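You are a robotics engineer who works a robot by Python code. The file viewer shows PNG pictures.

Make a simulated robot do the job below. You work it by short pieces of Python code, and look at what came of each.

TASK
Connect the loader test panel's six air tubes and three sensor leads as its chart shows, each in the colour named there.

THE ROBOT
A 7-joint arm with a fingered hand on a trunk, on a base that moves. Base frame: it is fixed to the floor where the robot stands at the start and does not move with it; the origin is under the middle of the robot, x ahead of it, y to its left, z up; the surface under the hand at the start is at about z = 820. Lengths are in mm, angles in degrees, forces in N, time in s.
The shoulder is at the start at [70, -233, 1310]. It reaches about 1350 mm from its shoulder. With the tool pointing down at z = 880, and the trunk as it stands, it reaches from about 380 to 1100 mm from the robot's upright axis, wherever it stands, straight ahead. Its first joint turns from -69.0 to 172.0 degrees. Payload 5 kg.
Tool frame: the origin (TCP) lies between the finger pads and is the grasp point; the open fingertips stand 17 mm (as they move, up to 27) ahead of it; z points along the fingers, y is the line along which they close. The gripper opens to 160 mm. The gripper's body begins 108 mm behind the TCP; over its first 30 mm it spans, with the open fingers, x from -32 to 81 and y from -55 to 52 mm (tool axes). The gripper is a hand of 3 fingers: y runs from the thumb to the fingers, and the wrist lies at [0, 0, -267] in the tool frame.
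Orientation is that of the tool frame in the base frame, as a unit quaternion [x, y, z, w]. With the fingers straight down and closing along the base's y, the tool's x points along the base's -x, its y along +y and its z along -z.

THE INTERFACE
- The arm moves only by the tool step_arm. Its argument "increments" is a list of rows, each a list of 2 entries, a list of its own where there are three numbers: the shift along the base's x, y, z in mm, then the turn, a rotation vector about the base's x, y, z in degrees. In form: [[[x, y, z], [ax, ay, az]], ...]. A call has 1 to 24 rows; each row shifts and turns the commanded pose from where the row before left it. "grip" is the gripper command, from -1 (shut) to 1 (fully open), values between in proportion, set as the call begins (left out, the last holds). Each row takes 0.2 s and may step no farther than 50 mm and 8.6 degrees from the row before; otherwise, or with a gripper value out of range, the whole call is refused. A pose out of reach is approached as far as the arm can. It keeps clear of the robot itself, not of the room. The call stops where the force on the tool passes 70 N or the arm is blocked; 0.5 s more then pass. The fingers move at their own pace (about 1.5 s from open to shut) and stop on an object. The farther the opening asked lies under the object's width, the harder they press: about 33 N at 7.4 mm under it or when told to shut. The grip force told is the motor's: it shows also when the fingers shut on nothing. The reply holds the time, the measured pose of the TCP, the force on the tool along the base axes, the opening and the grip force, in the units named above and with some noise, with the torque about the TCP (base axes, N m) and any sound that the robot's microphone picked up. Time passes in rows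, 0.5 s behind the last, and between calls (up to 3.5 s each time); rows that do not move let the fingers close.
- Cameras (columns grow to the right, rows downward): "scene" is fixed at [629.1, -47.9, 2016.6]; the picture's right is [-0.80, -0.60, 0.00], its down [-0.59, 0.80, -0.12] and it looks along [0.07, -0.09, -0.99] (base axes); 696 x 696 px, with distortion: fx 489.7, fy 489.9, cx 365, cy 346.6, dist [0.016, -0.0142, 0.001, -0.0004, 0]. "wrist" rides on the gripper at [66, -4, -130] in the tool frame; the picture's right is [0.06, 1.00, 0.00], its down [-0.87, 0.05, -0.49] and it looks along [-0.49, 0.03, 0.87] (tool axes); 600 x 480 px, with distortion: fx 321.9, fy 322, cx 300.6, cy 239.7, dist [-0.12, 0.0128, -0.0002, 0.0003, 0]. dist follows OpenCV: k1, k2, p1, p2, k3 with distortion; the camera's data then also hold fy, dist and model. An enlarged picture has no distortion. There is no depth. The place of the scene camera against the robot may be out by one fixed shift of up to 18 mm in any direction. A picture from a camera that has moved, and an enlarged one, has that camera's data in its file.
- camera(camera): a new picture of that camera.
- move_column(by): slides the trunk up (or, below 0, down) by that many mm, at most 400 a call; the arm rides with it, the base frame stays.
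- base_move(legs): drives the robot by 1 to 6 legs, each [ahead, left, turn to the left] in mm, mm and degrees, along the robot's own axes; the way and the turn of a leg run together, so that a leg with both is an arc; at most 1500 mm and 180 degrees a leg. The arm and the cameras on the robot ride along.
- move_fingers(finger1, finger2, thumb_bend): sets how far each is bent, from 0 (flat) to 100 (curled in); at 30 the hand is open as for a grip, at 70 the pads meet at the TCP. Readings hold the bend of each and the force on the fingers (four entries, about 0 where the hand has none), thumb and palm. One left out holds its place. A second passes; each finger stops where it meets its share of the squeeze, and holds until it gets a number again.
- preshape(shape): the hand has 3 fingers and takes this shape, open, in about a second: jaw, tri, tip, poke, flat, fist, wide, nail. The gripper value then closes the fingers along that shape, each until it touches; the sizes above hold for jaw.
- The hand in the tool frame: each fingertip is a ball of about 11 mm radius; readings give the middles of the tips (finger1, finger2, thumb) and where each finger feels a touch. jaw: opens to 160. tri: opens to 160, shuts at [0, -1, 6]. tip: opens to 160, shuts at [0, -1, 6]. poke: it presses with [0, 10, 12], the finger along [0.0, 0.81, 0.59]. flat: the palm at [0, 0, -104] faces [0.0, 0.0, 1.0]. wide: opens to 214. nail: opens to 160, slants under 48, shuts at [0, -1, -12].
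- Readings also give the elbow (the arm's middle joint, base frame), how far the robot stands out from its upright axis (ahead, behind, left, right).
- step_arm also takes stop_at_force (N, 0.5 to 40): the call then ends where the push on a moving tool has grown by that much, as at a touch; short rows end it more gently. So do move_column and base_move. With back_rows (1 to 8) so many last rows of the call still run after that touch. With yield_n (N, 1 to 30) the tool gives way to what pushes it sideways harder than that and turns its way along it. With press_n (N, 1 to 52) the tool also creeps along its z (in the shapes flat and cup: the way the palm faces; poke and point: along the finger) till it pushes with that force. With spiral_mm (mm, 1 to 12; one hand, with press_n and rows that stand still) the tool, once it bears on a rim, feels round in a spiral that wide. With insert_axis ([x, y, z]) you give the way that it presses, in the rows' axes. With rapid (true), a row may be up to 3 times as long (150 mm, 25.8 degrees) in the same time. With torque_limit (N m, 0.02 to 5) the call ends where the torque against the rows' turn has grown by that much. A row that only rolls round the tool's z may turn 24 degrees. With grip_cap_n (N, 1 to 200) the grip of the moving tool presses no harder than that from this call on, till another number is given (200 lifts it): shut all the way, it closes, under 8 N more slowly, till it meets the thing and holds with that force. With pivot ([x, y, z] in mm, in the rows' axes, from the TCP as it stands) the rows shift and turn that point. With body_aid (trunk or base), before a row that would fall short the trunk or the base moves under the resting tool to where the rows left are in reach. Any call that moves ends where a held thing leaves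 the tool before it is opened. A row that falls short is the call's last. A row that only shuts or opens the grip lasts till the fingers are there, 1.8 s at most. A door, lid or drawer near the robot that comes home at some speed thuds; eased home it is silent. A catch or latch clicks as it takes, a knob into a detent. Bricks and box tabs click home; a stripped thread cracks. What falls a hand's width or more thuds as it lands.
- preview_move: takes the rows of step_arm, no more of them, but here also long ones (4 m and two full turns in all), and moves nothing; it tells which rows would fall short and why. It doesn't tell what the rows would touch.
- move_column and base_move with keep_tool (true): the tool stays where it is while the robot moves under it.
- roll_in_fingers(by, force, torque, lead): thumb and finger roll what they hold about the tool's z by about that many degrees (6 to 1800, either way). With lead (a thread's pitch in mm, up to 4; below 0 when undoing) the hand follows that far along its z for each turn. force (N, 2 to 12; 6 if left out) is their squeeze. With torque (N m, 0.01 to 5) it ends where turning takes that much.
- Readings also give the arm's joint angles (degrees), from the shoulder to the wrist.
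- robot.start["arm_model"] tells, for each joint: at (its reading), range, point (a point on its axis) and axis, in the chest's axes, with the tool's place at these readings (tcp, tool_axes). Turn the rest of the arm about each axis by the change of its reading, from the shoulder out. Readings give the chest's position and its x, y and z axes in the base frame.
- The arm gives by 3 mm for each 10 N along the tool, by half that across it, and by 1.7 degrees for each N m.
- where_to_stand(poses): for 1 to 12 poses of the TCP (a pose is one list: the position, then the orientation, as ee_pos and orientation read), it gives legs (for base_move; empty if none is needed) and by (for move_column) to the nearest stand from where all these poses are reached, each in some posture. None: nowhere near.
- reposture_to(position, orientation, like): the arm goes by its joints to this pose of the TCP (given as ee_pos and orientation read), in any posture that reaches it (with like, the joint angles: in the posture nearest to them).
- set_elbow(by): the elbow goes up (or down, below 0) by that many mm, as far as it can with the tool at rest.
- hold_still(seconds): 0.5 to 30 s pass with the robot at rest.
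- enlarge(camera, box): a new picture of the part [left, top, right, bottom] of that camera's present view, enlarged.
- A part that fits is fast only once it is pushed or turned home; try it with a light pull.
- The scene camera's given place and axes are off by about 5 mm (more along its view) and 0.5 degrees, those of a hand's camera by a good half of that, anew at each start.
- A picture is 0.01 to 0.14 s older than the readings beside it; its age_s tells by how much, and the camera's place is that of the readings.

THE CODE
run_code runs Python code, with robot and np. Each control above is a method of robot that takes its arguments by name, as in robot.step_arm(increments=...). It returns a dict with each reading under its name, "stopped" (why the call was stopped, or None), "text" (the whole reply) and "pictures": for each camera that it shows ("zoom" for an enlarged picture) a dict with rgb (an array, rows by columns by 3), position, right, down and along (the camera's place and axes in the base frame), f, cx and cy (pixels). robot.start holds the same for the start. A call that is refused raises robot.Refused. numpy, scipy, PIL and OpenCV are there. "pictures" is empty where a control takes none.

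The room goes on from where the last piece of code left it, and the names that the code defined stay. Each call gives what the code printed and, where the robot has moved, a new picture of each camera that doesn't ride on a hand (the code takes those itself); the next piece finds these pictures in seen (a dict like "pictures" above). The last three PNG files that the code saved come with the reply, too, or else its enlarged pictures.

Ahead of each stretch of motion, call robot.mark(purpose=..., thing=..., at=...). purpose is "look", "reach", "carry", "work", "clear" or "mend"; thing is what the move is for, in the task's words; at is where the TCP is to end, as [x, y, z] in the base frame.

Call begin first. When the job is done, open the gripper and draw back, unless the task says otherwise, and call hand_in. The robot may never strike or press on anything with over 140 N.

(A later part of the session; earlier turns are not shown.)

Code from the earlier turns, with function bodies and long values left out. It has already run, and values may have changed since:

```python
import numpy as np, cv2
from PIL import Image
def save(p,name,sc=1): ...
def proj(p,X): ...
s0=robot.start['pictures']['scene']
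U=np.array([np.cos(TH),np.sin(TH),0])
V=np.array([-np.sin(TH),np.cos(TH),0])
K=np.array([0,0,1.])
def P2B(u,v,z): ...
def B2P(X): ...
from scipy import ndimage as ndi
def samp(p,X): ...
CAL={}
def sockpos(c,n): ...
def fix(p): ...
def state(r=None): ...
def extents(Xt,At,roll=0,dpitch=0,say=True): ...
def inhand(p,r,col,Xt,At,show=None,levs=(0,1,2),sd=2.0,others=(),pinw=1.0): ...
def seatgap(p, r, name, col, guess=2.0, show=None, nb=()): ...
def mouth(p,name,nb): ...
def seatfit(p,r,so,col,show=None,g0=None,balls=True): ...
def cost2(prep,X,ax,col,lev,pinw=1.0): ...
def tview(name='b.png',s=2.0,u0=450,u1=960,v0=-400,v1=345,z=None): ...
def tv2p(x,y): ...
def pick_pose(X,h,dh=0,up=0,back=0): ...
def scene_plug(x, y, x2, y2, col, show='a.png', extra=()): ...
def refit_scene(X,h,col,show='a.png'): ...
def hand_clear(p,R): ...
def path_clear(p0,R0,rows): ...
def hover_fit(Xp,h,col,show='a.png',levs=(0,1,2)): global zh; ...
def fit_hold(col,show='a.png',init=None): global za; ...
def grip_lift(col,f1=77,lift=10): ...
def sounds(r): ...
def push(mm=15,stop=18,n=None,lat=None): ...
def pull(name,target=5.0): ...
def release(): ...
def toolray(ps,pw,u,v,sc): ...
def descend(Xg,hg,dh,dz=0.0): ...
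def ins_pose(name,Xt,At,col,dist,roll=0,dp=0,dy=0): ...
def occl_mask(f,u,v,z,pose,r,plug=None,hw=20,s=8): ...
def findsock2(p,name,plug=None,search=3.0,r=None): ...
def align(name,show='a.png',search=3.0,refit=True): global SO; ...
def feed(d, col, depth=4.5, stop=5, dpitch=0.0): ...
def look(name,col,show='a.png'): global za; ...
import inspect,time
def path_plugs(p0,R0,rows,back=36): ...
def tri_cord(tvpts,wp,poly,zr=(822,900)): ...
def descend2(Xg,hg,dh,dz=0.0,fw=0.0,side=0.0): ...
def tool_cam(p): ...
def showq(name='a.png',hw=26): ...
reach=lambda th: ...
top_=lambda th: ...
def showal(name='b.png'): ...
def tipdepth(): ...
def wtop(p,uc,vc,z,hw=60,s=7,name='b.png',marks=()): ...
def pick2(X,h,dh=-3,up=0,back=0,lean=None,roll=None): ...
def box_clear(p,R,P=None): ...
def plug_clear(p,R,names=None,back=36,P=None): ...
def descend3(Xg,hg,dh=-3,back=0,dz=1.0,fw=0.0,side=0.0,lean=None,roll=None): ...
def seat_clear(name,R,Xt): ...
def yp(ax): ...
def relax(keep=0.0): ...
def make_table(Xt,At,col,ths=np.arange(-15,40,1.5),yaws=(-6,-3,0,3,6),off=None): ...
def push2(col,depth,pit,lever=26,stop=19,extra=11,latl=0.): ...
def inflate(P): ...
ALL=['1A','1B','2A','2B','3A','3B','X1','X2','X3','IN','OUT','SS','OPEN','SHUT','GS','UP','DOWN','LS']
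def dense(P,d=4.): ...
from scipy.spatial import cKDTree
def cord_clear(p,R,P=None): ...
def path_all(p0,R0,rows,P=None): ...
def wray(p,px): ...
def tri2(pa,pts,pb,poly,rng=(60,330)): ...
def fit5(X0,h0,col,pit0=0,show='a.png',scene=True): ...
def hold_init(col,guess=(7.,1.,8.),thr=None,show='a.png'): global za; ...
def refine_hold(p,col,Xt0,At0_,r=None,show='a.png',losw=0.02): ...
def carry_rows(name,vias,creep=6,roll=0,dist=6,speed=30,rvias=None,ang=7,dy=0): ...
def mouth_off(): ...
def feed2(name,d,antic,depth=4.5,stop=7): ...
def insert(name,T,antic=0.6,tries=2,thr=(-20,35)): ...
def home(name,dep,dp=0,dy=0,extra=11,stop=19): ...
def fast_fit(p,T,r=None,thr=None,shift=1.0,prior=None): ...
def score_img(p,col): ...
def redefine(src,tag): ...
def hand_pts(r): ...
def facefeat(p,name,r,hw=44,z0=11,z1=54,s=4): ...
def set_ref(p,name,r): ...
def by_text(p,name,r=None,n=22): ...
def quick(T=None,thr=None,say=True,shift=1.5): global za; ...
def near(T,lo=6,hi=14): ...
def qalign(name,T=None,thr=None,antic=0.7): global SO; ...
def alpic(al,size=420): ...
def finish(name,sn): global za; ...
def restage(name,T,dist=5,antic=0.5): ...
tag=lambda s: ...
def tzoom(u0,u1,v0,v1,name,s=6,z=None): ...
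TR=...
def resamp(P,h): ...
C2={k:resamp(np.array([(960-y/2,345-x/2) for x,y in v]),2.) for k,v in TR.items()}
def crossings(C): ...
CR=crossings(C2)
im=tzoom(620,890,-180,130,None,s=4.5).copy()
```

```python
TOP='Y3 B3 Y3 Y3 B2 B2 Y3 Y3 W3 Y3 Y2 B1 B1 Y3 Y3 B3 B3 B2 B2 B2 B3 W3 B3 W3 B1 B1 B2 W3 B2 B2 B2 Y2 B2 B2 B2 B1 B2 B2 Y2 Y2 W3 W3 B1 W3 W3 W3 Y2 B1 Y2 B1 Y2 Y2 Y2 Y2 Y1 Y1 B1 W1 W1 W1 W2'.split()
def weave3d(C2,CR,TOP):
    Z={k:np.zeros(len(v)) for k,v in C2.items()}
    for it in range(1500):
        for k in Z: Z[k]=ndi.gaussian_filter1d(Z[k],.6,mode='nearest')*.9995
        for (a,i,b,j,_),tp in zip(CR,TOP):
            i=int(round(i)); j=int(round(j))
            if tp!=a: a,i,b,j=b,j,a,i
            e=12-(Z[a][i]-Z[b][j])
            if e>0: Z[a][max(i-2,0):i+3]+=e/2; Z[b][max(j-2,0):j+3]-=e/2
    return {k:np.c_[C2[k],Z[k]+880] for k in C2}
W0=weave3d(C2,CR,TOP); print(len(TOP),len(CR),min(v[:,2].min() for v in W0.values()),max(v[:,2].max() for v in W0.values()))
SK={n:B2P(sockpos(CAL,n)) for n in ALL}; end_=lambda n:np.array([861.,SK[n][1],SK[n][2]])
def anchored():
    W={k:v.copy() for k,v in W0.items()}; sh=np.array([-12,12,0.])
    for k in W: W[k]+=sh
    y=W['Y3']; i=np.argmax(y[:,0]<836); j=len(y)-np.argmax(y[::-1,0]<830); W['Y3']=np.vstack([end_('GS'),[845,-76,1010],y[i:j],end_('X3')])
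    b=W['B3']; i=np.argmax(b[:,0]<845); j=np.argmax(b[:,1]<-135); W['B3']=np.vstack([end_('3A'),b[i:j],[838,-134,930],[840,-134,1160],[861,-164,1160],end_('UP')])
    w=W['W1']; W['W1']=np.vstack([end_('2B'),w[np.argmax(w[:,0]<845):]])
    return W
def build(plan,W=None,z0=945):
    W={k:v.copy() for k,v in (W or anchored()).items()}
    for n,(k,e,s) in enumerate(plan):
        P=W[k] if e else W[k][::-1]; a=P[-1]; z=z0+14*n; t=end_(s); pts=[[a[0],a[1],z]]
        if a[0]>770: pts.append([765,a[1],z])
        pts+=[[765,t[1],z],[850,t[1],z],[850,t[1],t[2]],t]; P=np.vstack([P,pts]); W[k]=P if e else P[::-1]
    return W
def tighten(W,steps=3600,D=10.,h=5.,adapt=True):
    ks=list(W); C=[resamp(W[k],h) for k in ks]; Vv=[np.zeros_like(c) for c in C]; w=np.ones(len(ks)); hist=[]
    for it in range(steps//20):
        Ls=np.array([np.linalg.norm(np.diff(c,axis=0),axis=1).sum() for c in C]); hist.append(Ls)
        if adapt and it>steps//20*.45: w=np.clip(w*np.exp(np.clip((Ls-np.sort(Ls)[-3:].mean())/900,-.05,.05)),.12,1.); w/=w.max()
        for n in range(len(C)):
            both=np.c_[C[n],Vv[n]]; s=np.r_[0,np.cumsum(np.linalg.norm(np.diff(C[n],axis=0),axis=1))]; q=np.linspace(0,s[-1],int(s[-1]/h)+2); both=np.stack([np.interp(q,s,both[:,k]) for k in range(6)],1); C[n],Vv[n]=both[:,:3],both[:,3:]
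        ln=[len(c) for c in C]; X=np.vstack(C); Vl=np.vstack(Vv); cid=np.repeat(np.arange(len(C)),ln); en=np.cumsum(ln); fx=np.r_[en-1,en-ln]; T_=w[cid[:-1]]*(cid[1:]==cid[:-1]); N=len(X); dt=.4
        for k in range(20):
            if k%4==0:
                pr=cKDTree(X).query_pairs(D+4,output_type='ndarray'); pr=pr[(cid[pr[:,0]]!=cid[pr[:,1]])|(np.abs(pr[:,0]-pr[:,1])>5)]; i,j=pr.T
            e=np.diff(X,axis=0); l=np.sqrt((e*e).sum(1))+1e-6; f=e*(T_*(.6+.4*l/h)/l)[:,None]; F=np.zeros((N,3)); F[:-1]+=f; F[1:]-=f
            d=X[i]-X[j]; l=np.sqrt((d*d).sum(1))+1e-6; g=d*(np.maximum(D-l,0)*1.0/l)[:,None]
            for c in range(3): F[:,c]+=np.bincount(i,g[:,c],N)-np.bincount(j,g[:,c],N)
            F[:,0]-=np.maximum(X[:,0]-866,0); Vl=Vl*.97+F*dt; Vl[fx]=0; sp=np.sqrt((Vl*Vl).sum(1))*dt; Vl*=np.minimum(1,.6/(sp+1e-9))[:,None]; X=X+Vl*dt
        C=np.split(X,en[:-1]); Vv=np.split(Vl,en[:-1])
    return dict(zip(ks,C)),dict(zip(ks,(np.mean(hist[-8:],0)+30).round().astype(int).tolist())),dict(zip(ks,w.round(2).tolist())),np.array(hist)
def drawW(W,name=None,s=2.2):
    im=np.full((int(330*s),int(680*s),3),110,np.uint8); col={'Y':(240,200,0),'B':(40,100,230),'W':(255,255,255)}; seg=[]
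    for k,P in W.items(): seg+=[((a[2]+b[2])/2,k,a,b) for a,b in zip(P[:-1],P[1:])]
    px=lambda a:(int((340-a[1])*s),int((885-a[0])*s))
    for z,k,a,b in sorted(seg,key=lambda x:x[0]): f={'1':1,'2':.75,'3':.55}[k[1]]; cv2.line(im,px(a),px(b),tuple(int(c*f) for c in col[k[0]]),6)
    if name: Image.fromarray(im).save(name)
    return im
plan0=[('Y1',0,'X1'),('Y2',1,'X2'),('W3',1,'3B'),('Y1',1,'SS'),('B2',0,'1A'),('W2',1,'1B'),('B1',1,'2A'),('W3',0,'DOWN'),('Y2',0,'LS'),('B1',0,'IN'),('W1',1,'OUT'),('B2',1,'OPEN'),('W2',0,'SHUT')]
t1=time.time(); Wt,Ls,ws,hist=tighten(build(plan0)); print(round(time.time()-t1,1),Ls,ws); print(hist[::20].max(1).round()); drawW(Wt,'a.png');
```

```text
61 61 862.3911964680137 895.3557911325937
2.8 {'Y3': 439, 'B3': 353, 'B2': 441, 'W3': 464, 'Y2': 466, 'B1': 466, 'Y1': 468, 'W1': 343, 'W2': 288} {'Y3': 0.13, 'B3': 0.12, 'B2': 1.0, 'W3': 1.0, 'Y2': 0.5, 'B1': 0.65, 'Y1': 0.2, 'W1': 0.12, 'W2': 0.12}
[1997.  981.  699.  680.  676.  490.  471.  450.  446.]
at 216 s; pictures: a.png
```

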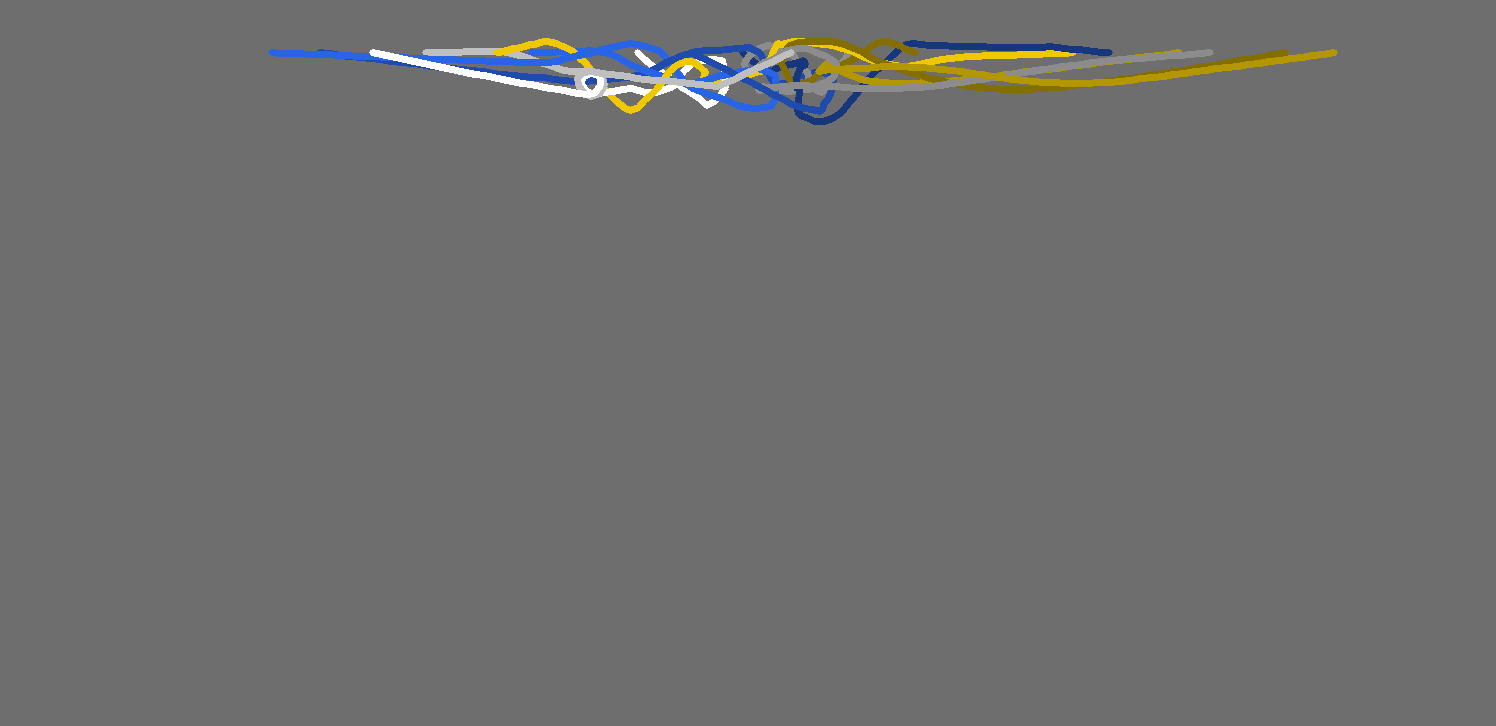

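```python
import inspect, time
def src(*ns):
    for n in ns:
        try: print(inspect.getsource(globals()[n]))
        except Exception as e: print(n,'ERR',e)
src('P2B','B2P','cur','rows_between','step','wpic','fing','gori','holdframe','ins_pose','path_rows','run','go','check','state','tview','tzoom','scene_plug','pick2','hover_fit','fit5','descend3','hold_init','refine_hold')
```

```text
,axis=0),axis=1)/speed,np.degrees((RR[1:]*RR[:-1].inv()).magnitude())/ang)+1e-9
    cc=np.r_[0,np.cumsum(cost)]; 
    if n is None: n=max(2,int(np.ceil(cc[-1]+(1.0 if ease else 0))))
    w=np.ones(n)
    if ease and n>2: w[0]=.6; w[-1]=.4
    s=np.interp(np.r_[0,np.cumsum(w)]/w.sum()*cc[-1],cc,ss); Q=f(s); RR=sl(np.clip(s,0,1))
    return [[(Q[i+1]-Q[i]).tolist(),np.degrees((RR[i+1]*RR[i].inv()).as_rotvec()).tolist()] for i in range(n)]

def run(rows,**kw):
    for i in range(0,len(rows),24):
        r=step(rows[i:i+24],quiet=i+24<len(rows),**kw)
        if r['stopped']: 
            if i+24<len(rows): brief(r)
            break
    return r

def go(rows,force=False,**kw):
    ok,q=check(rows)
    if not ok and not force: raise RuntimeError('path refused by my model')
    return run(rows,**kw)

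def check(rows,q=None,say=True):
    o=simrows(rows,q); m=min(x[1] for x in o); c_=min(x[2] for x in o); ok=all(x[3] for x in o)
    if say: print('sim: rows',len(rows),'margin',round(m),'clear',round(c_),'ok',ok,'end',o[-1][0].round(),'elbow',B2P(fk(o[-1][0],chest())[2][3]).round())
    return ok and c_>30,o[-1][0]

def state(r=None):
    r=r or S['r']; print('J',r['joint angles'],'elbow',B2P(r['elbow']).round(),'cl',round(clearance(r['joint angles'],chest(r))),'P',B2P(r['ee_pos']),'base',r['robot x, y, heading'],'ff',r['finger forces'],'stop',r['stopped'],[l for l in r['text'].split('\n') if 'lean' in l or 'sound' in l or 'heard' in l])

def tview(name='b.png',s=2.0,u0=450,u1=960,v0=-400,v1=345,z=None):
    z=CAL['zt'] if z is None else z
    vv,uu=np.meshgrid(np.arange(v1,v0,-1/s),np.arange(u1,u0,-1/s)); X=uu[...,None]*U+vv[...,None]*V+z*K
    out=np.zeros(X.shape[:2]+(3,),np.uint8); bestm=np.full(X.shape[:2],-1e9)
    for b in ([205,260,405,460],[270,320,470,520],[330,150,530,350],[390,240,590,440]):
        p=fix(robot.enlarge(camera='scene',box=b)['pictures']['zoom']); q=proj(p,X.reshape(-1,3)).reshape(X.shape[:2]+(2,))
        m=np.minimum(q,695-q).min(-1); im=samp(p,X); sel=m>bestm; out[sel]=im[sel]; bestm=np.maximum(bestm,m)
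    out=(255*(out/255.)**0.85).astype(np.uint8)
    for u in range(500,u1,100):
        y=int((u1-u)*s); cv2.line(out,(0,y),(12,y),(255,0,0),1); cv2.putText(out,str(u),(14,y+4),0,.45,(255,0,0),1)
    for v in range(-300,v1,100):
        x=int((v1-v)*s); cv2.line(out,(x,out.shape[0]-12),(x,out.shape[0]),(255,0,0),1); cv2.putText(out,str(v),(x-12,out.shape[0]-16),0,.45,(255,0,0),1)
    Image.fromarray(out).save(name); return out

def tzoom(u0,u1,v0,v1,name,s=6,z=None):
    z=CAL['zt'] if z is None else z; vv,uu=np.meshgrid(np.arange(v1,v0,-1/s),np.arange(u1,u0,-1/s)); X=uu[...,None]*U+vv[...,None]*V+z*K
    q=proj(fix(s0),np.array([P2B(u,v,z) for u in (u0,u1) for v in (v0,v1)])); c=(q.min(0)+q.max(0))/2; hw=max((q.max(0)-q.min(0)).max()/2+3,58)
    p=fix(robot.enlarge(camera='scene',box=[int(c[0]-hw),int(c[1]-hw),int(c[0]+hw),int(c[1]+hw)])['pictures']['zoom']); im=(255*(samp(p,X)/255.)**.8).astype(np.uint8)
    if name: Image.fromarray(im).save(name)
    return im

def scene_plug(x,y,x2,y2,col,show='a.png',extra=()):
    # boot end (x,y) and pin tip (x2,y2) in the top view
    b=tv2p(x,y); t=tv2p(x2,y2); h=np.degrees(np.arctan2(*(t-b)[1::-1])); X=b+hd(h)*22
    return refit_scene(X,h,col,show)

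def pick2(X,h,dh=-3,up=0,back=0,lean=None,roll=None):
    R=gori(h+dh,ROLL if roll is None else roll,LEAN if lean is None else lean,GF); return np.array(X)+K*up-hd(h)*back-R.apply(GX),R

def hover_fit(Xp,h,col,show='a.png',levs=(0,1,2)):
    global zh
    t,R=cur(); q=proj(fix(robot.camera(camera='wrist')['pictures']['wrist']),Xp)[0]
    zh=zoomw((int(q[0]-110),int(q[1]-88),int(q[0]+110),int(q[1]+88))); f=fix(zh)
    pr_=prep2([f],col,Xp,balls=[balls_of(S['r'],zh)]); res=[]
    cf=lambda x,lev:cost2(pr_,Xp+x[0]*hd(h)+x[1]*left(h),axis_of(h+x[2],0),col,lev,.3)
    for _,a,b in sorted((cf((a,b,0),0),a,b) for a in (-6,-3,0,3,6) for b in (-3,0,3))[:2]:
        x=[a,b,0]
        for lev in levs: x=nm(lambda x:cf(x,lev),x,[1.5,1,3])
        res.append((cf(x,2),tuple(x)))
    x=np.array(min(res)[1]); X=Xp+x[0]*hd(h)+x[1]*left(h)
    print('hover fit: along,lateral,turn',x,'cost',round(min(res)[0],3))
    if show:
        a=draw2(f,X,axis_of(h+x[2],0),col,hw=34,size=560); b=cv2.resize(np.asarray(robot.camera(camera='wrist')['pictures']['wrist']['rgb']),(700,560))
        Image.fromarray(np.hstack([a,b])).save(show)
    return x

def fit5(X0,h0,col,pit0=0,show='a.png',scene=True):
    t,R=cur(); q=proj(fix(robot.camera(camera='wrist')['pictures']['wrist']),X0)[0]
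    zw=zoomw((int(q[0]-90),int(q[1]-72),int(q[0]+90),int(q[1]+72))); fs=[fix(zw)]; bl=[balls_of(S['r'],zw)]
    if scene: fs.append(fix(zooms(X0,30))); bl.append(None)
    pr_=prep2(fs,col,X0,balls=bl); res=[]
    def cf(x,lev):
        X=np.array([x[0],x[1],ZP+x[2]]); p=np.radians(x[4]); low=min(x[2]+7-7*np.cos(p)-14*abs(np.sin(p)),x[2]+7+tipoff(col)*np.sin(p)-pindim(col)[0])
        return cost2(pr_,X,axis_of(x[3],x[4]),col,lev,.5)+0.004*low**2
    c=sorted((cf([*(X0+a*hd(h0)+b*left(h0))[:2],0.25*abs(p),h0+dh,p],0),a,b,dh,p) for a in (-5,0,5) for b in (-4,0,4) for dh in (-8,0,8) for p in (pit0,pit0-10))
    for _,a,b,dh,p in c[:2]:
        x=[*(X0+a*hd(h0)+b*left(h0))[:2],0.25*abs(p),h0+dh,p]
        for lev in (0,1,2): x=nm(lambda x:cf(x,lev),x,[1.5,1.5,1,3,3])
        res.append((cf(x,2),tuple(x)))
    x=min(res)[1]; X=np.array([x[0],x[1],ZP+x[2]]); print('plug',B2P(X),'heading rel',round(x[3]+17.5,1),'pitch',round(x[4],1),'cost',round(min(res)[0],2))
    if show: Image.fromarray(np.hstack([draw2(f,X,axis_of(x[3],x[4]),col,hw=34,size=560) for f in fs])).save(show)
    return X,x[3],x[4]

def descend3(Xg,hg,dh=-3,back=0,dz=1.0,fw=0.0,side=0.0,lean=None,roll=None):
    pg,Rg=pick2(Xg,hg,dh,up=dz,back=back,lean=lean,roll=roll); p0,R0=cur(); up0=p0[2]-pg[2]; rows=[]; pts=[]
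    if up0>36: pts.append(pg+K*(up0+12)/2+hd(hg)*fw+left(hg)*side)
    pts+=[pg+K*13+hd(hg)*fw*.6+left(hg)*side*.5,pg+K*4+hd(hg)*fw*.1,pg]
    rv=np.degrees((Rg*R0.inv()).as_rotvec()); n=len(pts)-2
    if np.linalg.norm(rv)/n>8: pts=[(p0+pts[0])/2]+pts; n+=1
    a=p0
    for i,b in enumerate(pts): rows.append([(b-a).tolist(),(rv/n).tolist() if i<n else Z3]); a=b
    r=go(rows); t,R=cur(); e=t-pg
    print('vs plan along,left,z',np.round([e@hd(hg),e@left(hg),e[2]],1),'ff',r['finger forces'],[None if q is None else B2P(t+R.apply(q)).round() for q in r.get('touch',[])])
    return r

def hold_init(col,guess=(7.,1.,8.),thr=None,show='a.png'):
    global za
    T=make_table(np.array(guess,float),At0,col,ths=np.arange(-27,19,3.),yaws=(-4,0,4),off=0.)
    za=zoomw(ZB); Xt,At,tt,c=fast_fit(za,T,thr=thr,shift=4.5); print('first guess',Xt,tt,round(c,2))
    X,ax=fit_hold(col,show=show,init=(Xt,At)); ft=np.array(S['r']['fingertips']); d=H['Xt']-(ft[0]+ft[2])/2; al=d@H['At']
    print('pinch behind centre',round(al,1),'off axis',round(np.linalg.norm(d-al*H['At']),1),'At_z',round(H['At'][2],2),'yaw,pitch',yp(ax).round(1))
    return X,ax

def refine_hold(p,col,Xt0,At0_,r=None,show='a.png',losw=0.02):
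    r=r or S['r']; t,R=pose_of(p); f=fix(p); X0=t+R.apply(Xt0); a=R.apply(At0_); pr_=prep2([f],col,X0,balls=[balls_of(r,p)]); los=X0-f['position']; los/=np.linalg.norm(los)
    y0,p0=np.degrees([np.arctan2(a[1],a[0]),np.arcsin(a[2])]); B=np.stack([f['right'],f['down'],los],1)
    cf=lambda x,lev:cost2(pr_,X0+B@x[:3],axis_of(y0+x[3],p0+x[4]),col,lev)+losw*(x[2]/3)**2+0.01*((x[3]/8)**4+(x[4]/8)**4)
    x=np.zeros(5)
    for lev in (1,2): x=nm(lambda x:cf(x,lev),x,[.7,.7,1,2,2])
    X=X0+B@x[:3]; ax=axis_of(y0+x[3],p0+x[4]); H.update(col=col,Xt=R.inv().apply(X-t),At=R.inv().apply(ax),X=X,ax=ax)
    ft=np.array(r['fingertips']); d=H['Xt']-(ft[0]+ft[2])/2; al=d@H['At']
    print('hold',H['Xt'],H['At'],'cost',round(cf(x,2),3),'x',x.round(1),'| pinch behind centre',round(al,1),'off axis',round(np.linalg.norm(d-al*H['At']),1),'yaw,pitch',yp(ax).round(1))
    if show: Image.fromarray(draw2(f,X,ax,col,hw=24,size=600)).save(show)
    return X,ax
at 216 s; pictures: none, as the robot has not moved
```

```python
tview('b.png'); p=robot.camera(camera='scene')['pictures']['scene']; save(p,'a.png',1.4); p=robot.camera(camera='wrist')['pictures']['wrist']; save(p,'c.png',1.5); state()
```

```text
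J [6.5, 114.9, -114.3, 106.4, 37.6, -36.0, 103.5] elbow [ 601.  -76. 1698.] cl 118 P [ 894.96 -166.07 1037.2 ] base [-137.4, 61.5, 63.1] ff [5.9, 0.0, 0.0, 0.1, 0.1, 0.1] stop None []
at 216 s; pictures: b.png, a.png, c.png
```

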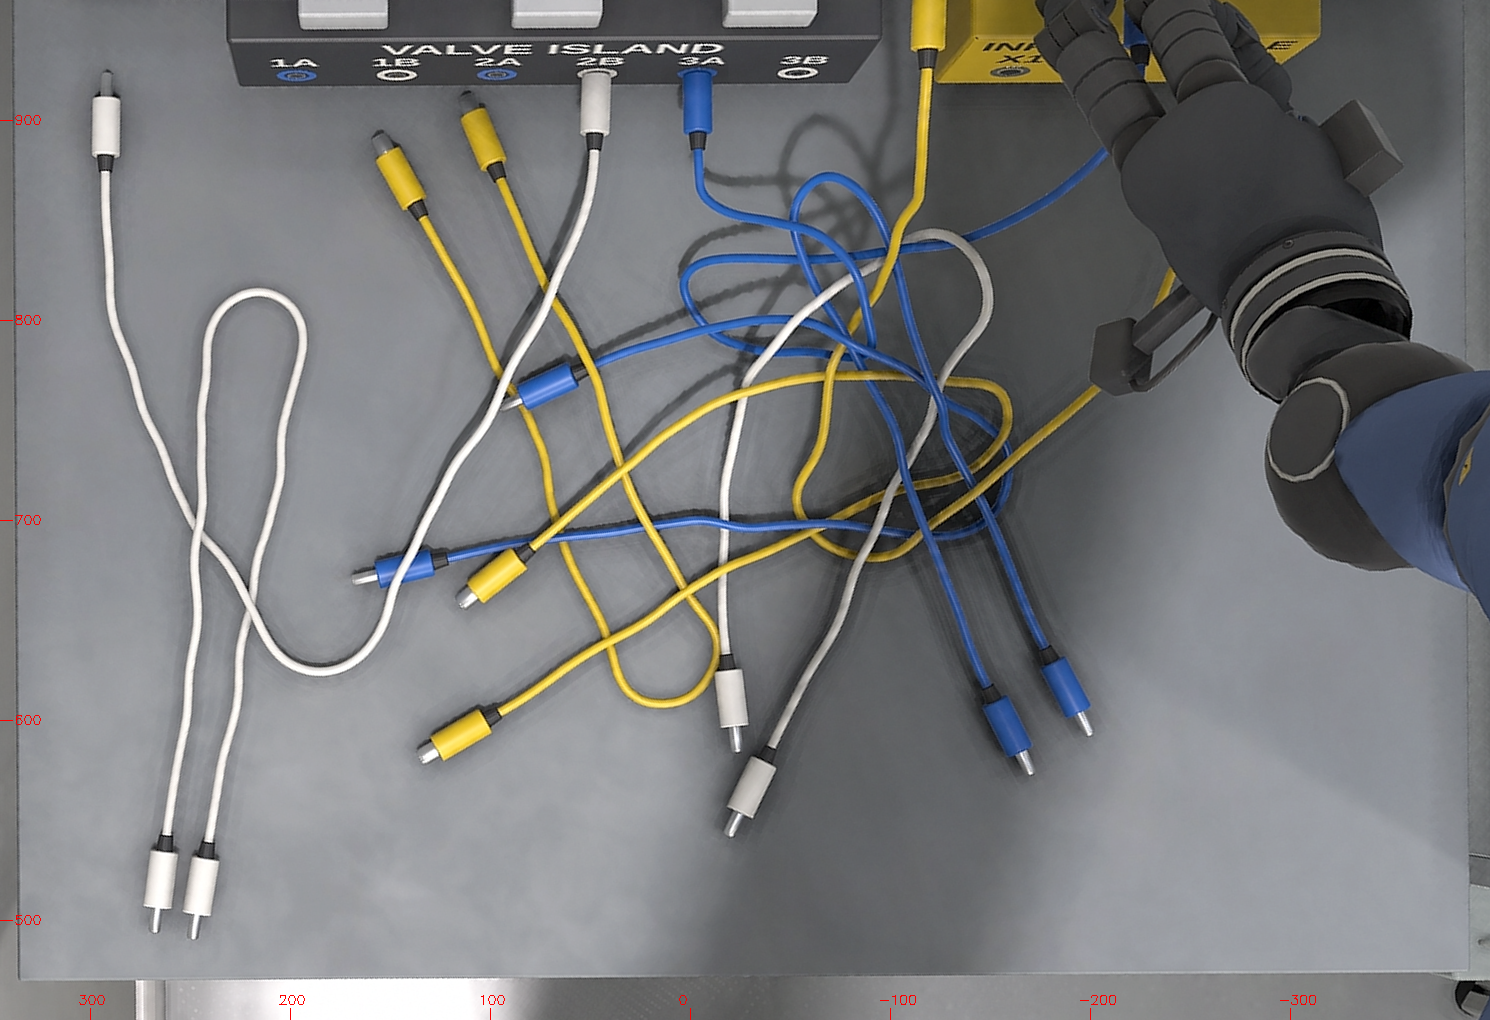

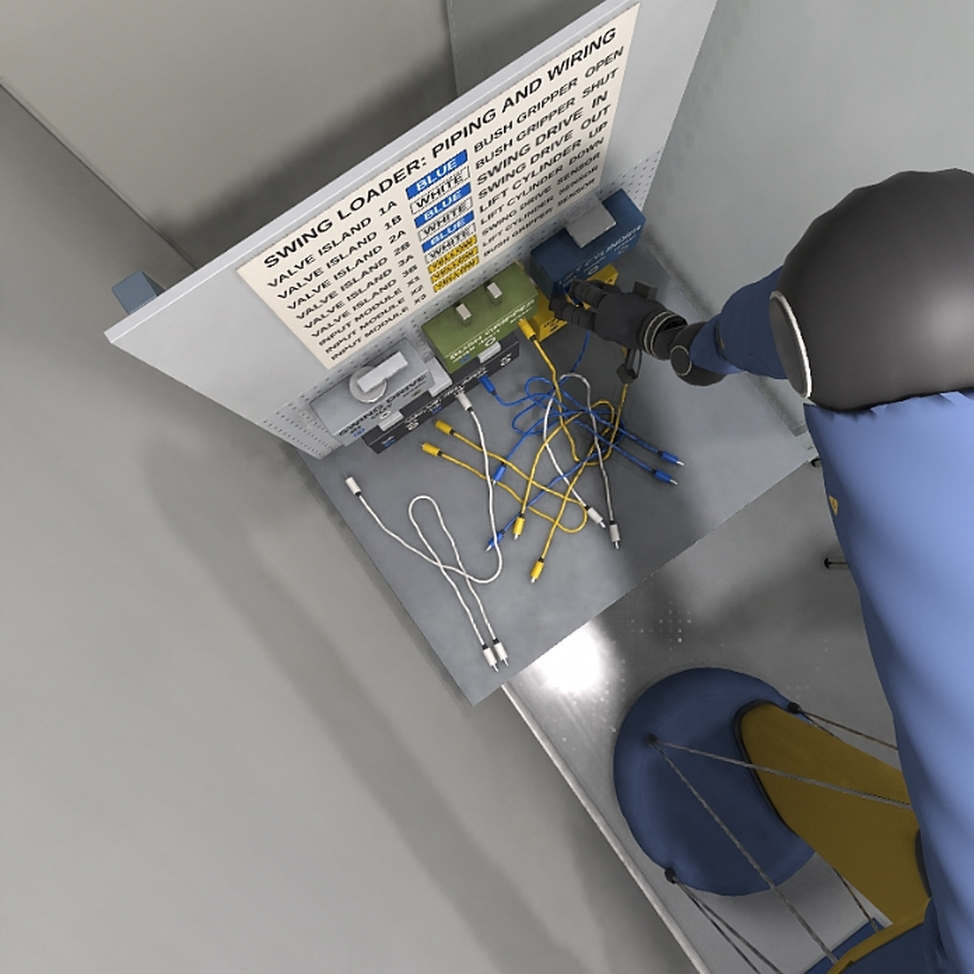

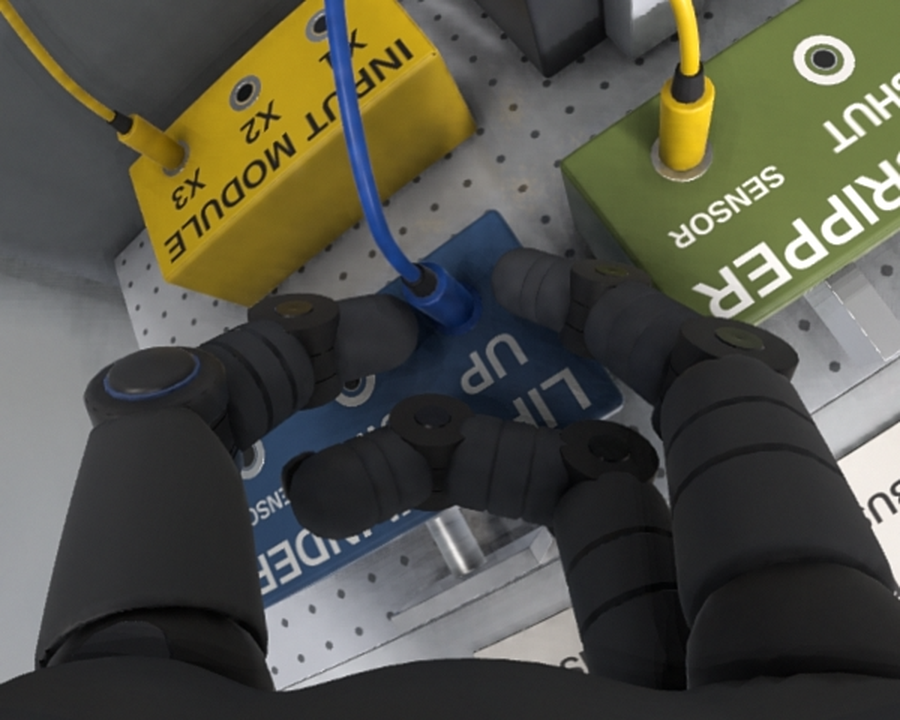

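```python
for k in C2:
    L=[]
    for (a,i,b,j,P),tp in zip(CR,TOP):
        if a==k: L.append((i,b,'over' if tp==a else 'under',P.round().astype(int).tolist()))
        if b==k: L.append((j,a,'over' if tp==b and a!=b else 'under',P.round().astype(int).tolist()))
    print(k,C2[k][0].round(),'->',C2[k][-1].round(),' | '.join(f'{o} {b} {P}' for i,b,o,P in sorted(L)))
import os; print(os.cpu_count())
try:
    import numba; print('numba',numba.__version__)
except Exception as e: print(e)
import shutil; print(shutil.which('gcc'),shutil.which('cc'))
a=tzoom(560,860,-200,160,'a.png',s=4)
```

```text
Y3 [ 926. -119.] -> [ 886. -258.] over B3 [836, -103] | over W3 [834, -102] | over B2 [831, -101] | under B3 [808, -89] | under B2 [792, -79] | under B1 [789, -77] | over B3 [781, -73] | over Y2 [772, -70] | under B1 [698, -60] | under Y2 [695, -63] | under W3 [683, -87] | over B1 [692, -116] | under B2 [695, -120] | over B2 [715, -143] | over B1 [728, -158]
B3 [886.  -4.] -> [ 925. -224.] over B2 [846, -53] | over B3 [833, -77] | over W3 [824, -83] | over Y3 [808, -89] | under B1 [785, -88] | under B2 [780, -85] | under Y3 [781, -73] | under W3 [785, -38] | under B1 [796, -10] | under B2 [831, -56] | under B3 [833, -77] | under B2 [835, -100] | under Y3 [836, -103] | over W3 [836, -104] | under W3 [840, -134]
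B2 [ 616. -151.] -> [ 635. -178.] over B1 [691, -122] | over Y3 [695, -120] | over Y2 [716, -111] | over W3 [728, -107] | under Y2 [772, -88] | over B3 [780, -85] | under B1 [787, -82] | over Y3 [792, -79] | under W3 [812, -65] | over B3 [831, -56] | under B3 [846, -53] | over B3 [835, -100] | over W3 [833, -101] | under Y3 [831, -101] | over Y2 [770, -121] | over B1 [762, -124] | over W3 [762, -124] | over Y2 [724, -138] | under Y3 [715, -143] | over B1 [703, -149]
W3 [632. -19.] -> [586. -40.] under Y2 [673, -17] | under B1 [699, -17] | under Y2 [763, -27] | over B3 [785, -38] | over B1 [799, -51] | over B2 [812, -65] | under B3 [824, -83] | under B2 [833, -101] | under Y3 [834, -102] | under B3 [836, -104] | over B3 [840, -134] | over Y2 [769, -127] | over B1 [762, -124] | under B2 [762, -124] | under B2 [728, -107] | over Y2 [713, -99] | over B1 [695, -91] | over Y3 [683, -87]
Y2 [686.  79.] -> [603.  96.] over B1 [688, 77] | over Y1 [700, 65] | over Y1 [726, 34] | over W3 [763, -27] | under Y3 [772, -70] | over B2 [772, -88] | under B1 [771, -111] | under B2 [770, -121] | under W3 [769, -127] | over B1 [738, -155] | under B2 [724, -138] | under B2 [716, -111] | under W3 [713, -99] | under B1 [698, -67] | over Y3 [695, -63] | over W3 [673, -17] | over Y1 [663, 2] | over Y1 [639, 41]
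B1 [774.  52.] -> [681. 121.] under Y1 [775, 50] | over B3 [796, -10] | under W3 [799, -51] | over Y3 [789, -77] | over B2 [787, -82] | over B3 [785, -88] | over Y2 [771, -111] | under B2 [762, -124] | under W3 [762, -124] | under Y2 [738, -155] | under Y3 [728, -158] | under B2 [703, -149] | under B2 [691, -122] | under Y3 [692, -116] | under W3 [695, -91] | over Y2 [698, -67] | over Y3 [698, -60] | over W3 [699, -17] | under Y1 [696, 20] | over Y1 [690, 62] | under Y2 [688, 77]
Y1 [871.  96.] -> [852. 134.] under W1 [810, 70] | over B1 [775, 50] | under Y2 [726, 34] | over B1 [696, 20] | under Y2 [663, 2] | under Y2 [639, 41] | under B1 [690, 62] | under Y2 [700, 65] | under W1 [767, 93]
W1 [886.  48.] -> [875. 292.] over Y1 [810, 70] | over Y1 [767, 93] | over W2 [655, 220] | under W2 [696, 246]
W2 [542. 262.] -> [539. 240.] over W1 [696, 246] | under W1 [655, 220]
2
No module named 'numba'
None None
at 216 s; pictures: a.png
```

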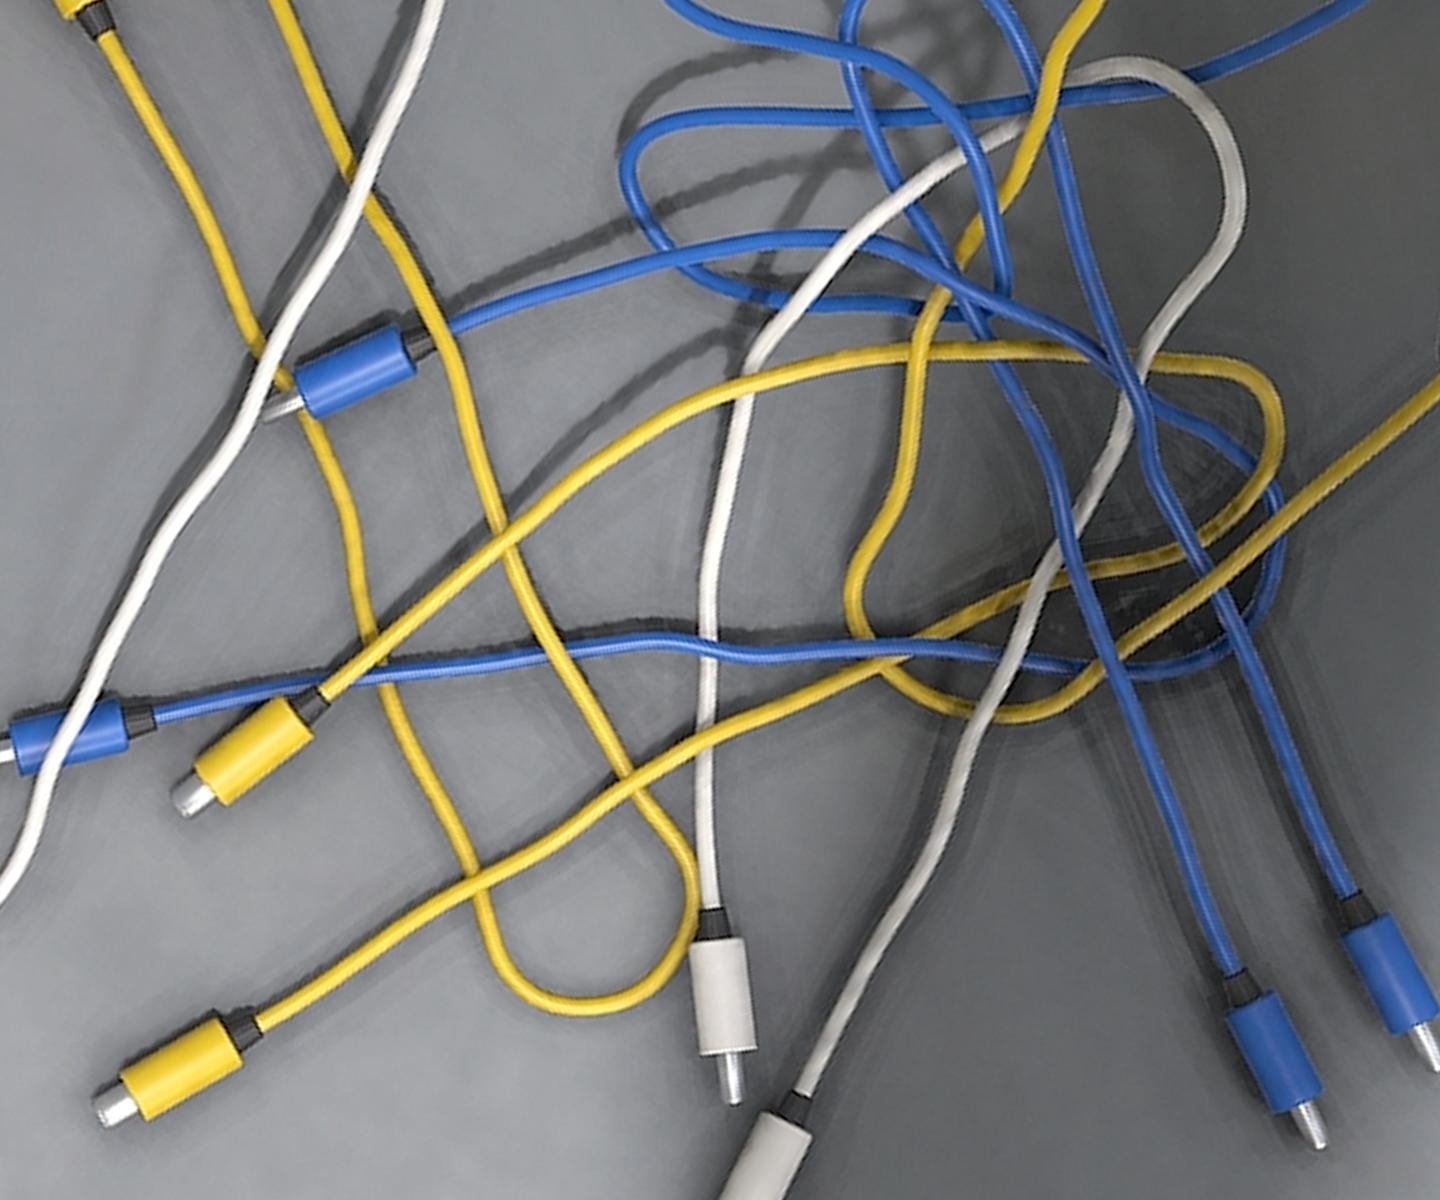

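```python
def parse(s):
    return [(w[:2],int(w[2]=='b'),w[4:]) for w in s.split()]
RES={}
def ev(s,steps=3600):
    if s not in RES:
        W,L,w,h=tighten(build(parse(s)),steps=steps); RES[s]=(max(L.values()),sum(L.values()),L)
    return RES[s]
t0=time.time()
cands=[
'Y1a>X1 Y2b>X2 W3b>3B Y1b>SS B2a>1A W2b>1B B1b>2A W3a>DOWN Y2a>LS B1a>IN W1b>OUT B2b>OPEN W2a>SHUT',
'W3b>3B Y2b>X2 Y2a>LS Y1a>X1 Y1b>SS B2a>1A W2b>1B B1b>2A W3a>DOWN B1a>IN W1b>OUT B2b>OPEN W2a>SHUT',
'W3b>3B Y2b>X2 Y2a>LS Y1b>X1 Y1a>SS B2a>1A W2b>1B B1b>2A W3a>DOWN B1a>IN W1b>OUT B2b>OPEN W2a>SHUT',
'W3b>3B Y2a>X2 Y2b>LS Y1a>X1 Y1b>SS B2a>1A W2b>1B B1b>2A W3a>DOWN B1a>IN W1b>OUT B2b>OPEN W2a>SHUT',
'W3b>3B Y2b>X2 Y2a>LS Y1a>X1 Y1b>SS B1b>1A W2b>1B B2a>2A W3a>DOWN B2b>IN W1b>OUT B1a>OPEN W2a>SHUT',
'W3b>3B Y2b>X2 Y2a>LS Y1a>X1 Y1b>SS B1a>1A W2b>1B B2a>2A W3a>DOWN B2b>IN W1b>OUT B1b>OPEN W2a>SHUT',
'W3b>3B Y2b>X2 Y2a>LS Y1a>X1 Y1b>SS B2a>1A W2b>1B B1a>2A W3a>DOWN B1b>IN W1b>OUT B2b>OPEN W2a>SHUT',
'W3b>3B Y2b>X2 Y2a>LS Y1a>X1 Y1b>SS B2b>1A W2b>1B B1b>2A W3a>DOWN B1a>IN W1b>OUT B2a>OPEN W2a>SHUT',
'Y2b>X2 Y2a>LS W3a>3B Y1a>X1 W3b>DOWN Y1b>SS B2a>1A W2b>1B B1b>2A B1a>IN W1b>OUT B2b>OPEN W2a>SHUT',
'Y2b>X2 Y2a>LS W3b>3B Y1a>X1 W3a>DOWN Y1b>SS B2a>1A W2b>1B B1b>2A B1a>IN W1b>OUT B2b>OPEN W2a>SHUT',
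'W3b>3B Y2b>X1 Y1a>X2 Y1b>LS W3a>DOWN B2a>1A W2b>1B B1b>2A B1a>IN W1b>OUT Y2a>SS B2b>OPEN W2a>SHUT',
'W3b>3B Y2b>X1 Y1a>X2 Y1b>LS W3a>DOWN B1b>1A W2b>1B B2a>2A B2b>IN W1b>OUT Y2a>SS B1a>OPEN W2a>SHUT',
]
for s in cands: print(s,'\n   ',ev(s))
print(time.time()-t0)
```

```text
Y1a>X1 Y2b>X2 W3b>3B Y1b>SS B2a>1A W2b>1B B1b>2A W3a>DOWN Y2a>LS B1a>IN W1b>OUT B2b>OPEN W2a>SHUT 
    (468, 3728, {'Y3': 439, 'B3': 353, 'B2': 441, 'W3': 464, 'Y2': 466, 'B1': 466, 'Y1': 468, 'W1': 343, 'W2': 288})
W3b>3B Y2b>X2 Y2a>LS Y1a>X1 Y1b>SS B2a>1A W2b>1B B1b>2A W3a>DOWN B1a>IN W1b>OUT B2b>OPEN W2a>SHUT 
    (401, 3223, {'Y3': 378, 'B3': 398, 'B2': 394, 'W3': 401, 'Y2': 196, 'B1': 397, 'Y1': 394, 'W1': 378, 'W2': 287})
W3b>3B Y2b>X2 Y2a>LS Y1b>X1 Y1a>SS B2a>1A W2b>1B B1b>2A W3a>DOWN B1a>IN W1b>OUT B2b>OPEN W2a>SHUT 
    (412, 3215, {'Y3': 393, 'B3': 269, 'B2': 392, 'W3': 403, 'Y2': 412, 'B1': 400, 'Y1': 399, 'W1': 265, 'W2': 282})
W3b>3B Y2a>X2 Y2b>LS Y1a>X1 Y1b>SS B2a>1A W2b>1B B1b>2A W3a>DOWN B1a>IN W1b>OUT B2b>OPEN W2a>SHUT 
    (386, 2990, {'Y3': 375, 'B3': 372, 'B2': 376, 'W3': 386, 'Y2': 196, 'B1': 376, 'Y1': 374, 'W1': 251, 'W2': 284})
W3b>3B Y2b>X2 Y2a>LS Y1a>X1 Y1b>SS B1b>1A W2b>1B B2a>2A W3a>DOWN B2b>IN W1b>OUT B1a>OPEN W2a>SHUT 
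    (462, 3267, {'Y3': 361, 'B3': 462, 'B2': 398, 'W3': 352, 'Y2': 196, 'B1': 406, 'Y1': 425, 'W1': 371, 'W2': 296})
W3b>3B Y2b>X2 Y2a>LS Y1a>X1 Y1b>SS B1a>1A W2b>1B B2a>2A W3a>DOWN B2b>IN W1b>OUT B1b>OPEN W2a>SHUT 
    (399, 3182, {'Y3': 399, 'B3': 390, 'B2': 393, 'W3': 389, 'Y2': 197, 'B1': 389, 'Y1': 391, 'W1': 336, 'W2': 298})
W3b>3B Y2b>X2 Y2a>LS Y1a>X1 Y1b>SS B2a>1A W2b>1B B1a>2A W3a>DOWN B1b>IN W1b>OUT B2b>OPEN W2a>SHUT 
    (562, 3672, {'Y3': 441, 'B3': 291, 'B2': 464, 'W3': 440, 'Y2': 562, 'B1': 381, 'Y1': 456, 'W1': 338, 'W2': 299})
W3b>3B Y2b>X2 Y2a>LS Y1a>X1 Y1b>SS B2b>1A W2b>1B B1b>2A W3a>DOWN B1a>IN W1b>OUT B2a>OPEN W2a>SHUT 
    (414, 3119, {'Y3': 398, 'B3': 268, 'B2': 354, 'W3': 396, 'Y2': 197, 'B1': 414, 'Y1': 398, 'W1': 402, 'W2': 292})
Y2b>X2 Y2a>LS W3a>3B Y1a>X1 W3b>DOWN Y1b>SS B2a>1A W2b>1B B1b>2A B1a>IN W1b>OUT B2b>OPEN W2a>SHUT 
    (493, 3745, {'Y3': 417, 'B3': 313, 'B2': 493, 'W3': 443, 'Y2': 474, 'B1': 477, 'Y1': 450, 'W1': 395, 'W2': 283})
Y2b>X2 Y2a>LS W3b>3B Y1a>X1 W3a>DOWN Y1b>SS B2a>1A W2b>1B B1b>2A B1a>IN W1b>OUT B2b>OPEN W2a>SHUT 
    (463, 3045, {'Y3': 329, 'B3': 463, 'B2': 368, 'W3': 375, 'Y2': 197, 'B1': 397, 'Y1': 376, 'W1': 254, 'W2': 286})
W3b>3B Y2b>X1 Y1a>X2 Y1b>LS W3a>DOWN B2a>1A W2b>1B B1b>2A B1a>IN W1b>OUT Y2a>SS B2b>OPEN W2a>SHUT 
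    (425, 3177, {'Y3': 425, 'B3': 326, 'B2': 424, 'W3': 425, 'Y2': 422, 'B1': 424, 'Y1': 197, 'W1': 251, 'W2': 283})
W3b>3B Y2b>X1 Y1a>X2 Y1b>LS W3a>DOWN B1b>1A W2b>1B B2a>2A B2b>IN W1b>OUT Y2a>SS B1a>OPEN W2a>SHUT 
    (476, 3365, {'Y3': 469, 'B3': 318, 'B2': 476, 'W3': 468, 'Y2': 470, 'B1': 430, 'Y1': 198, 'W1': 253, 'W2': 283})
30.29988741874695
at 216 s; pictures: none, as the robot has not moved
```

```python
def links(W):
    ks=list(W); Cl={}
    for n,k in enumerate(ks):
        P=resamp(W[k],6.); a,b=P[0],P[-1]; u=900+25*n
        Cl[k]=resamp(np.vstack([P,[u,b[1],b[2]],[u,a[1],a[2]],a]),6.)
    M=np.zeros((len(ks),len(ks)))
    for i in range(len(ks)):
        for j in range(i+1,len(ks)):
            P,Q=Cl[ks[i]],Cl[ks[j]]; dp,dq=np.diff(P,axis=0),np.diff(Q,axis=0); r=((P[1:]+P[:-1])/2)[:,None]-((Q[1:]+Q[:-1])/2)[None]
            M[i,j]=(np.einsum('ijk,ijk->ij',r,np.cross(dp[:,None],dq[None]))/np.linalg.norm(r,axis=2)**3).sum()/(4*np.pi)
    return ks,M
def mind(W):
    ks=list(W); o=[]
    for i in range(len(ks)):
        for j in range(i+1,len(ks)):
            d,ii=cKDTree(resamp(W[ks[i]],1.)).query(resamp(W[ks[j]],1.)); o.append((round(d.min(),1),ks[i],ks[j],resamp(W[ks[j]],1.)[d.argmin()].round().tolist()))
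    return sorted(o)[:5]
for s in (cands[1],cands[3],cands[10]):
    Wb=build(parse(s)); print('start gaps',mind(Wb)); ks,M0=links(Wb); W,L,w,h=tighten(Wb); ks,M1=links(W); print(L,w)
    print([(ks[i],ks[j],round(M0[i,j],1),round(M1[i,j],1)) for i in range(9) for j in range(9) if abs(M0[i,j])>.4 or abs(M1[i,j])>.4]); print(mind(W)); print(h[::15].max(1).round())
```

```text
start gaps [(np.float64(1.4), 'B2', 'W3', [850.0, -46.0, 878.0]), (np.float64(2.8), 'B1', 'Y1', [764.0, 62.0, 884.0]), (np.float64(4.9), 'B3', 'W3', [830.0, -106.0, 872.0]), (np.float64(6.3), 'Y2', 'B1', [753.0, -108.0, 875.0]), (np.float64(7.0), 'W3', 'Y1', [620.0, -0.0, 878.0])]
{'Y3': 378, 'B3': 398, 'B2': 394, 'W3': 401, 'Y2': 196, 'B1': 397, 'Y1': 394, 'W1': 378, 'W2': 287} {'Y3': 0.12, 'B3': 0.26, 'B2': 0.77, 'W3': 0.66, 'Y2': 0.12, 'B1': 0.66, 'Y1': 1.0, 'W1': 0.12, 'W2': 0.12}
[('Y3', 'W3', np.float64(1.0), np.float64(0.0)), ('Y3', 'Y2', np.float64(0.0), np.float64(-1.0)), ('Y3', 'Y1', np.float64(1.0), np.float64(1.0)), ('B3', 'B2', np.float64(1.0), np.float64(1.0)), ('B3', 'W3', np.float64(1.0), np.float64(0.0)), ('B2', 'W3', np.float64(2.8), np.float64(2.1)), ('B2', 'Y2', np.float64(1.0), np.float64(-0.0)), ('B2', 'B1', np.float64(-1.0), np.float64(-1.0)), ('B2', 'Y1', np.float64(1.0), np.float64(1.0)), ('B2', 'W2', np.float64(-1.0), np.float64(-1.0)), ('W3', 'B1', np.float64(-1.0), np.float64(-0.0)), ('W3', 'Y1', np.float64(-1.0), np.float64(-1.0)), ('Y2', 'B1', np.float64(2.0), np.float64(-0.0)), ('B1', 'Y1', np.float64(0.9), np.float64(1.0)), ('W1', 'W2', np.float64(2.0), np.float64(2.1))]
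[(np.float64(2.7), 'Y1', 'W1', [851.0, 72.0, 929.0]), (np.float64(8.2), 'B2', 'W3', [843.0, 13.0, 920.0]), (np.float64(8.2), 'Y3', 'B3', [859.0, -29.0, 928.0]), (np.float64(8.5), 'B2', 'B1', [857.0, 76.0, 947.0]), (np.float64(8.9), 'B3', 'B2', [848.0, -15.0, 932.0])]
[2025. 1171.  767.  677.  642.  583.  432.  401.  392.  404.  378.  373.]
start gaps [(np.float64(1.4), 'B2', 'W3', [850.0, -46.0, 878.0]), (np.float64(2.8), 'B1', 'Y1', [764.0, 62.0, 884.0]), (np.float64(4.9), 'B3', 'W3', [830.0, -106.0, 872.0]), (np.float64(6.3), 'Y2', 'B1', [753.0, -108.0, 875.0]), (np.float64(7.0), 'W3', 'Y1', [620.0, -0.0, 878.0])]
{'Y3': 375, 'B3': 372, 'B2': 376, 'W3': 386, 'Y2': 196, 'B1': 376, 'Y1': 374, 'W1': 251, 'W2': 284} {'Y3': 0.17, 'B3': 0.3, 'B2': 1.0, 'W3': 0.92, 'Y2': 0.12, 'B1': 0.29, 'Y1': 0.53, 'W1': 0.12, 'W2': 0.12}
[('Y3', 'W3', np.float64(1.0), np.float64(0.0)), ('Y3', 'Y2', np.float64(2.0), np.float64(1.0)), ('Y3', 'Y1', np.float64(1.0), np.float64(1.0)), ('B3', 'B2', np.float64(1.0), np.float64(1.0)), ('B3', 'W3', np.float64(1.0), np.float64(0.0)), ('B2', 'W3', np.float64(2.8), np.float64(2.1)), ('B2', 'Y2', np.float64(1.0), np.float64(0.0)), ('B2', 'B1', np.float64(-1.0), np.float64(-2.0)), ('B2', 'Y1', np.float64(1.0), np.float64(1.0)), ('B2', 'W2', np.float64(-1.0), np.float64(-1.0)), ('W3', 'B1', np.float64(-1.0), np.float64(-0.0)), ('W3', 'Y1', np.float64(-1.0), np.float64(-1.0)), ('Y2', 'B1', np.float64(2.0), np.float64(0.0)), ('B1', 'Y1', np.float64(0.9), np.float64(1.0)), ('W1', 'W2', np.float64(2.0), np.float64(2.1))]
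[(np.float64(6.8), 'B2', 'W3', [859.0, 3.0, 922.0]), (np.float64(8.2), 'Y3', 'B3', [859.0, -40.0, 940.0]), (np.float64(8.6), 'B3', 'B2', [850.0, -18.0, 928.0]), (np.float64(8.8), 'B1', 'Y1', [857.0, 70.0, 938.0]), (np.float64(9.0), 'B2', 'B1', [855.0, 53.0, 920.0])]
[2025. 1175.  803.  639.  593.  466.  441.  378.  385.  353.  362.  352.]
start gaps [(np.float64(1.4), 'B2', 'W3', [850.0, -46.0, 878.0]), (np.float64(2.8), 'B1', 'Y1', [764.0, 62.0, 884.0]), (np.float64(4.9), 'B3', 'W3', [830.0, -106.0, 872.0]), (np.float64(6.3), 'Y2', 'B1', [753.0, -108.0, 875.0]), (np.float64(7.0), 'W3', 'Y1', [620.0, -0.0, 878.0])]
{'Y3': 425, 'B3': 326, 'B2': 424, 'W3': 425, 'Y2': 422, 'B1': 424, 'Y1': 197, 'W1': 251, 'W2': 283} {'Y3': 0.89, 'B3': 0.12, 'B2': 1.0, 'W3': 0.74, 'Y2': 0.58, 'B1': 0.39, 'Y1': 0.12, 'W1': 0.12, 'W2': 0.12}
[('Y3', 'W3', np.float64(1.0), np.float64(0.0)), ('Y3', 'Y1', np.float64(1.0), np.float64(1.0)), ('B3', 'B2', np.float64(1.0), np.float64(1.0)), ('B3', 'W3', np.float64(1.0), np.float64(0.0)), ('B2', 'W3', np.float64(1.8), np.float64(1.0)), ('B2', 'Y2', np.float64(1.0), np.float64(0.0)), ('B2', 'B1', np.float64(-1.0), np.float64(-2.0)), ('B2', 'W2', np.float64(-1.0), np.float64(-1.0)), ('W3', 'Y2', np.float64(1.0), np.float64(1.0)), ('W3', 'B1', np.float64(-1.0), np.float64(-1.0)), ('Y2', 'B1', np.float64(2.0), np.float64(1.0)), ('W1', 'W2', np.float64(2.0), np.float64(2.1))]
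[(np.float64(7.0), 'B2', 'Y2', [849.0, -5.0, 949.0]), (np.float64(7.2), 'Y3', 'Y2', [848.0, -8.0, 951.0]), (np.float64(8.3), 'B2', 'W3', [858.0, -16.0, 935.0]), (np.float64(8.6), 'B3', 'B2', [843.0, -33.0, 953.0]), (np.float64(8.6), 'W3', 'Y2', [846.0, 14.0, 942.0])]
[2025. 1178.  775.  598.  594.  590.  549.  413.  411.  405.  402.  404.]
at 216 s; pictures: none, as the robot has not moved
```

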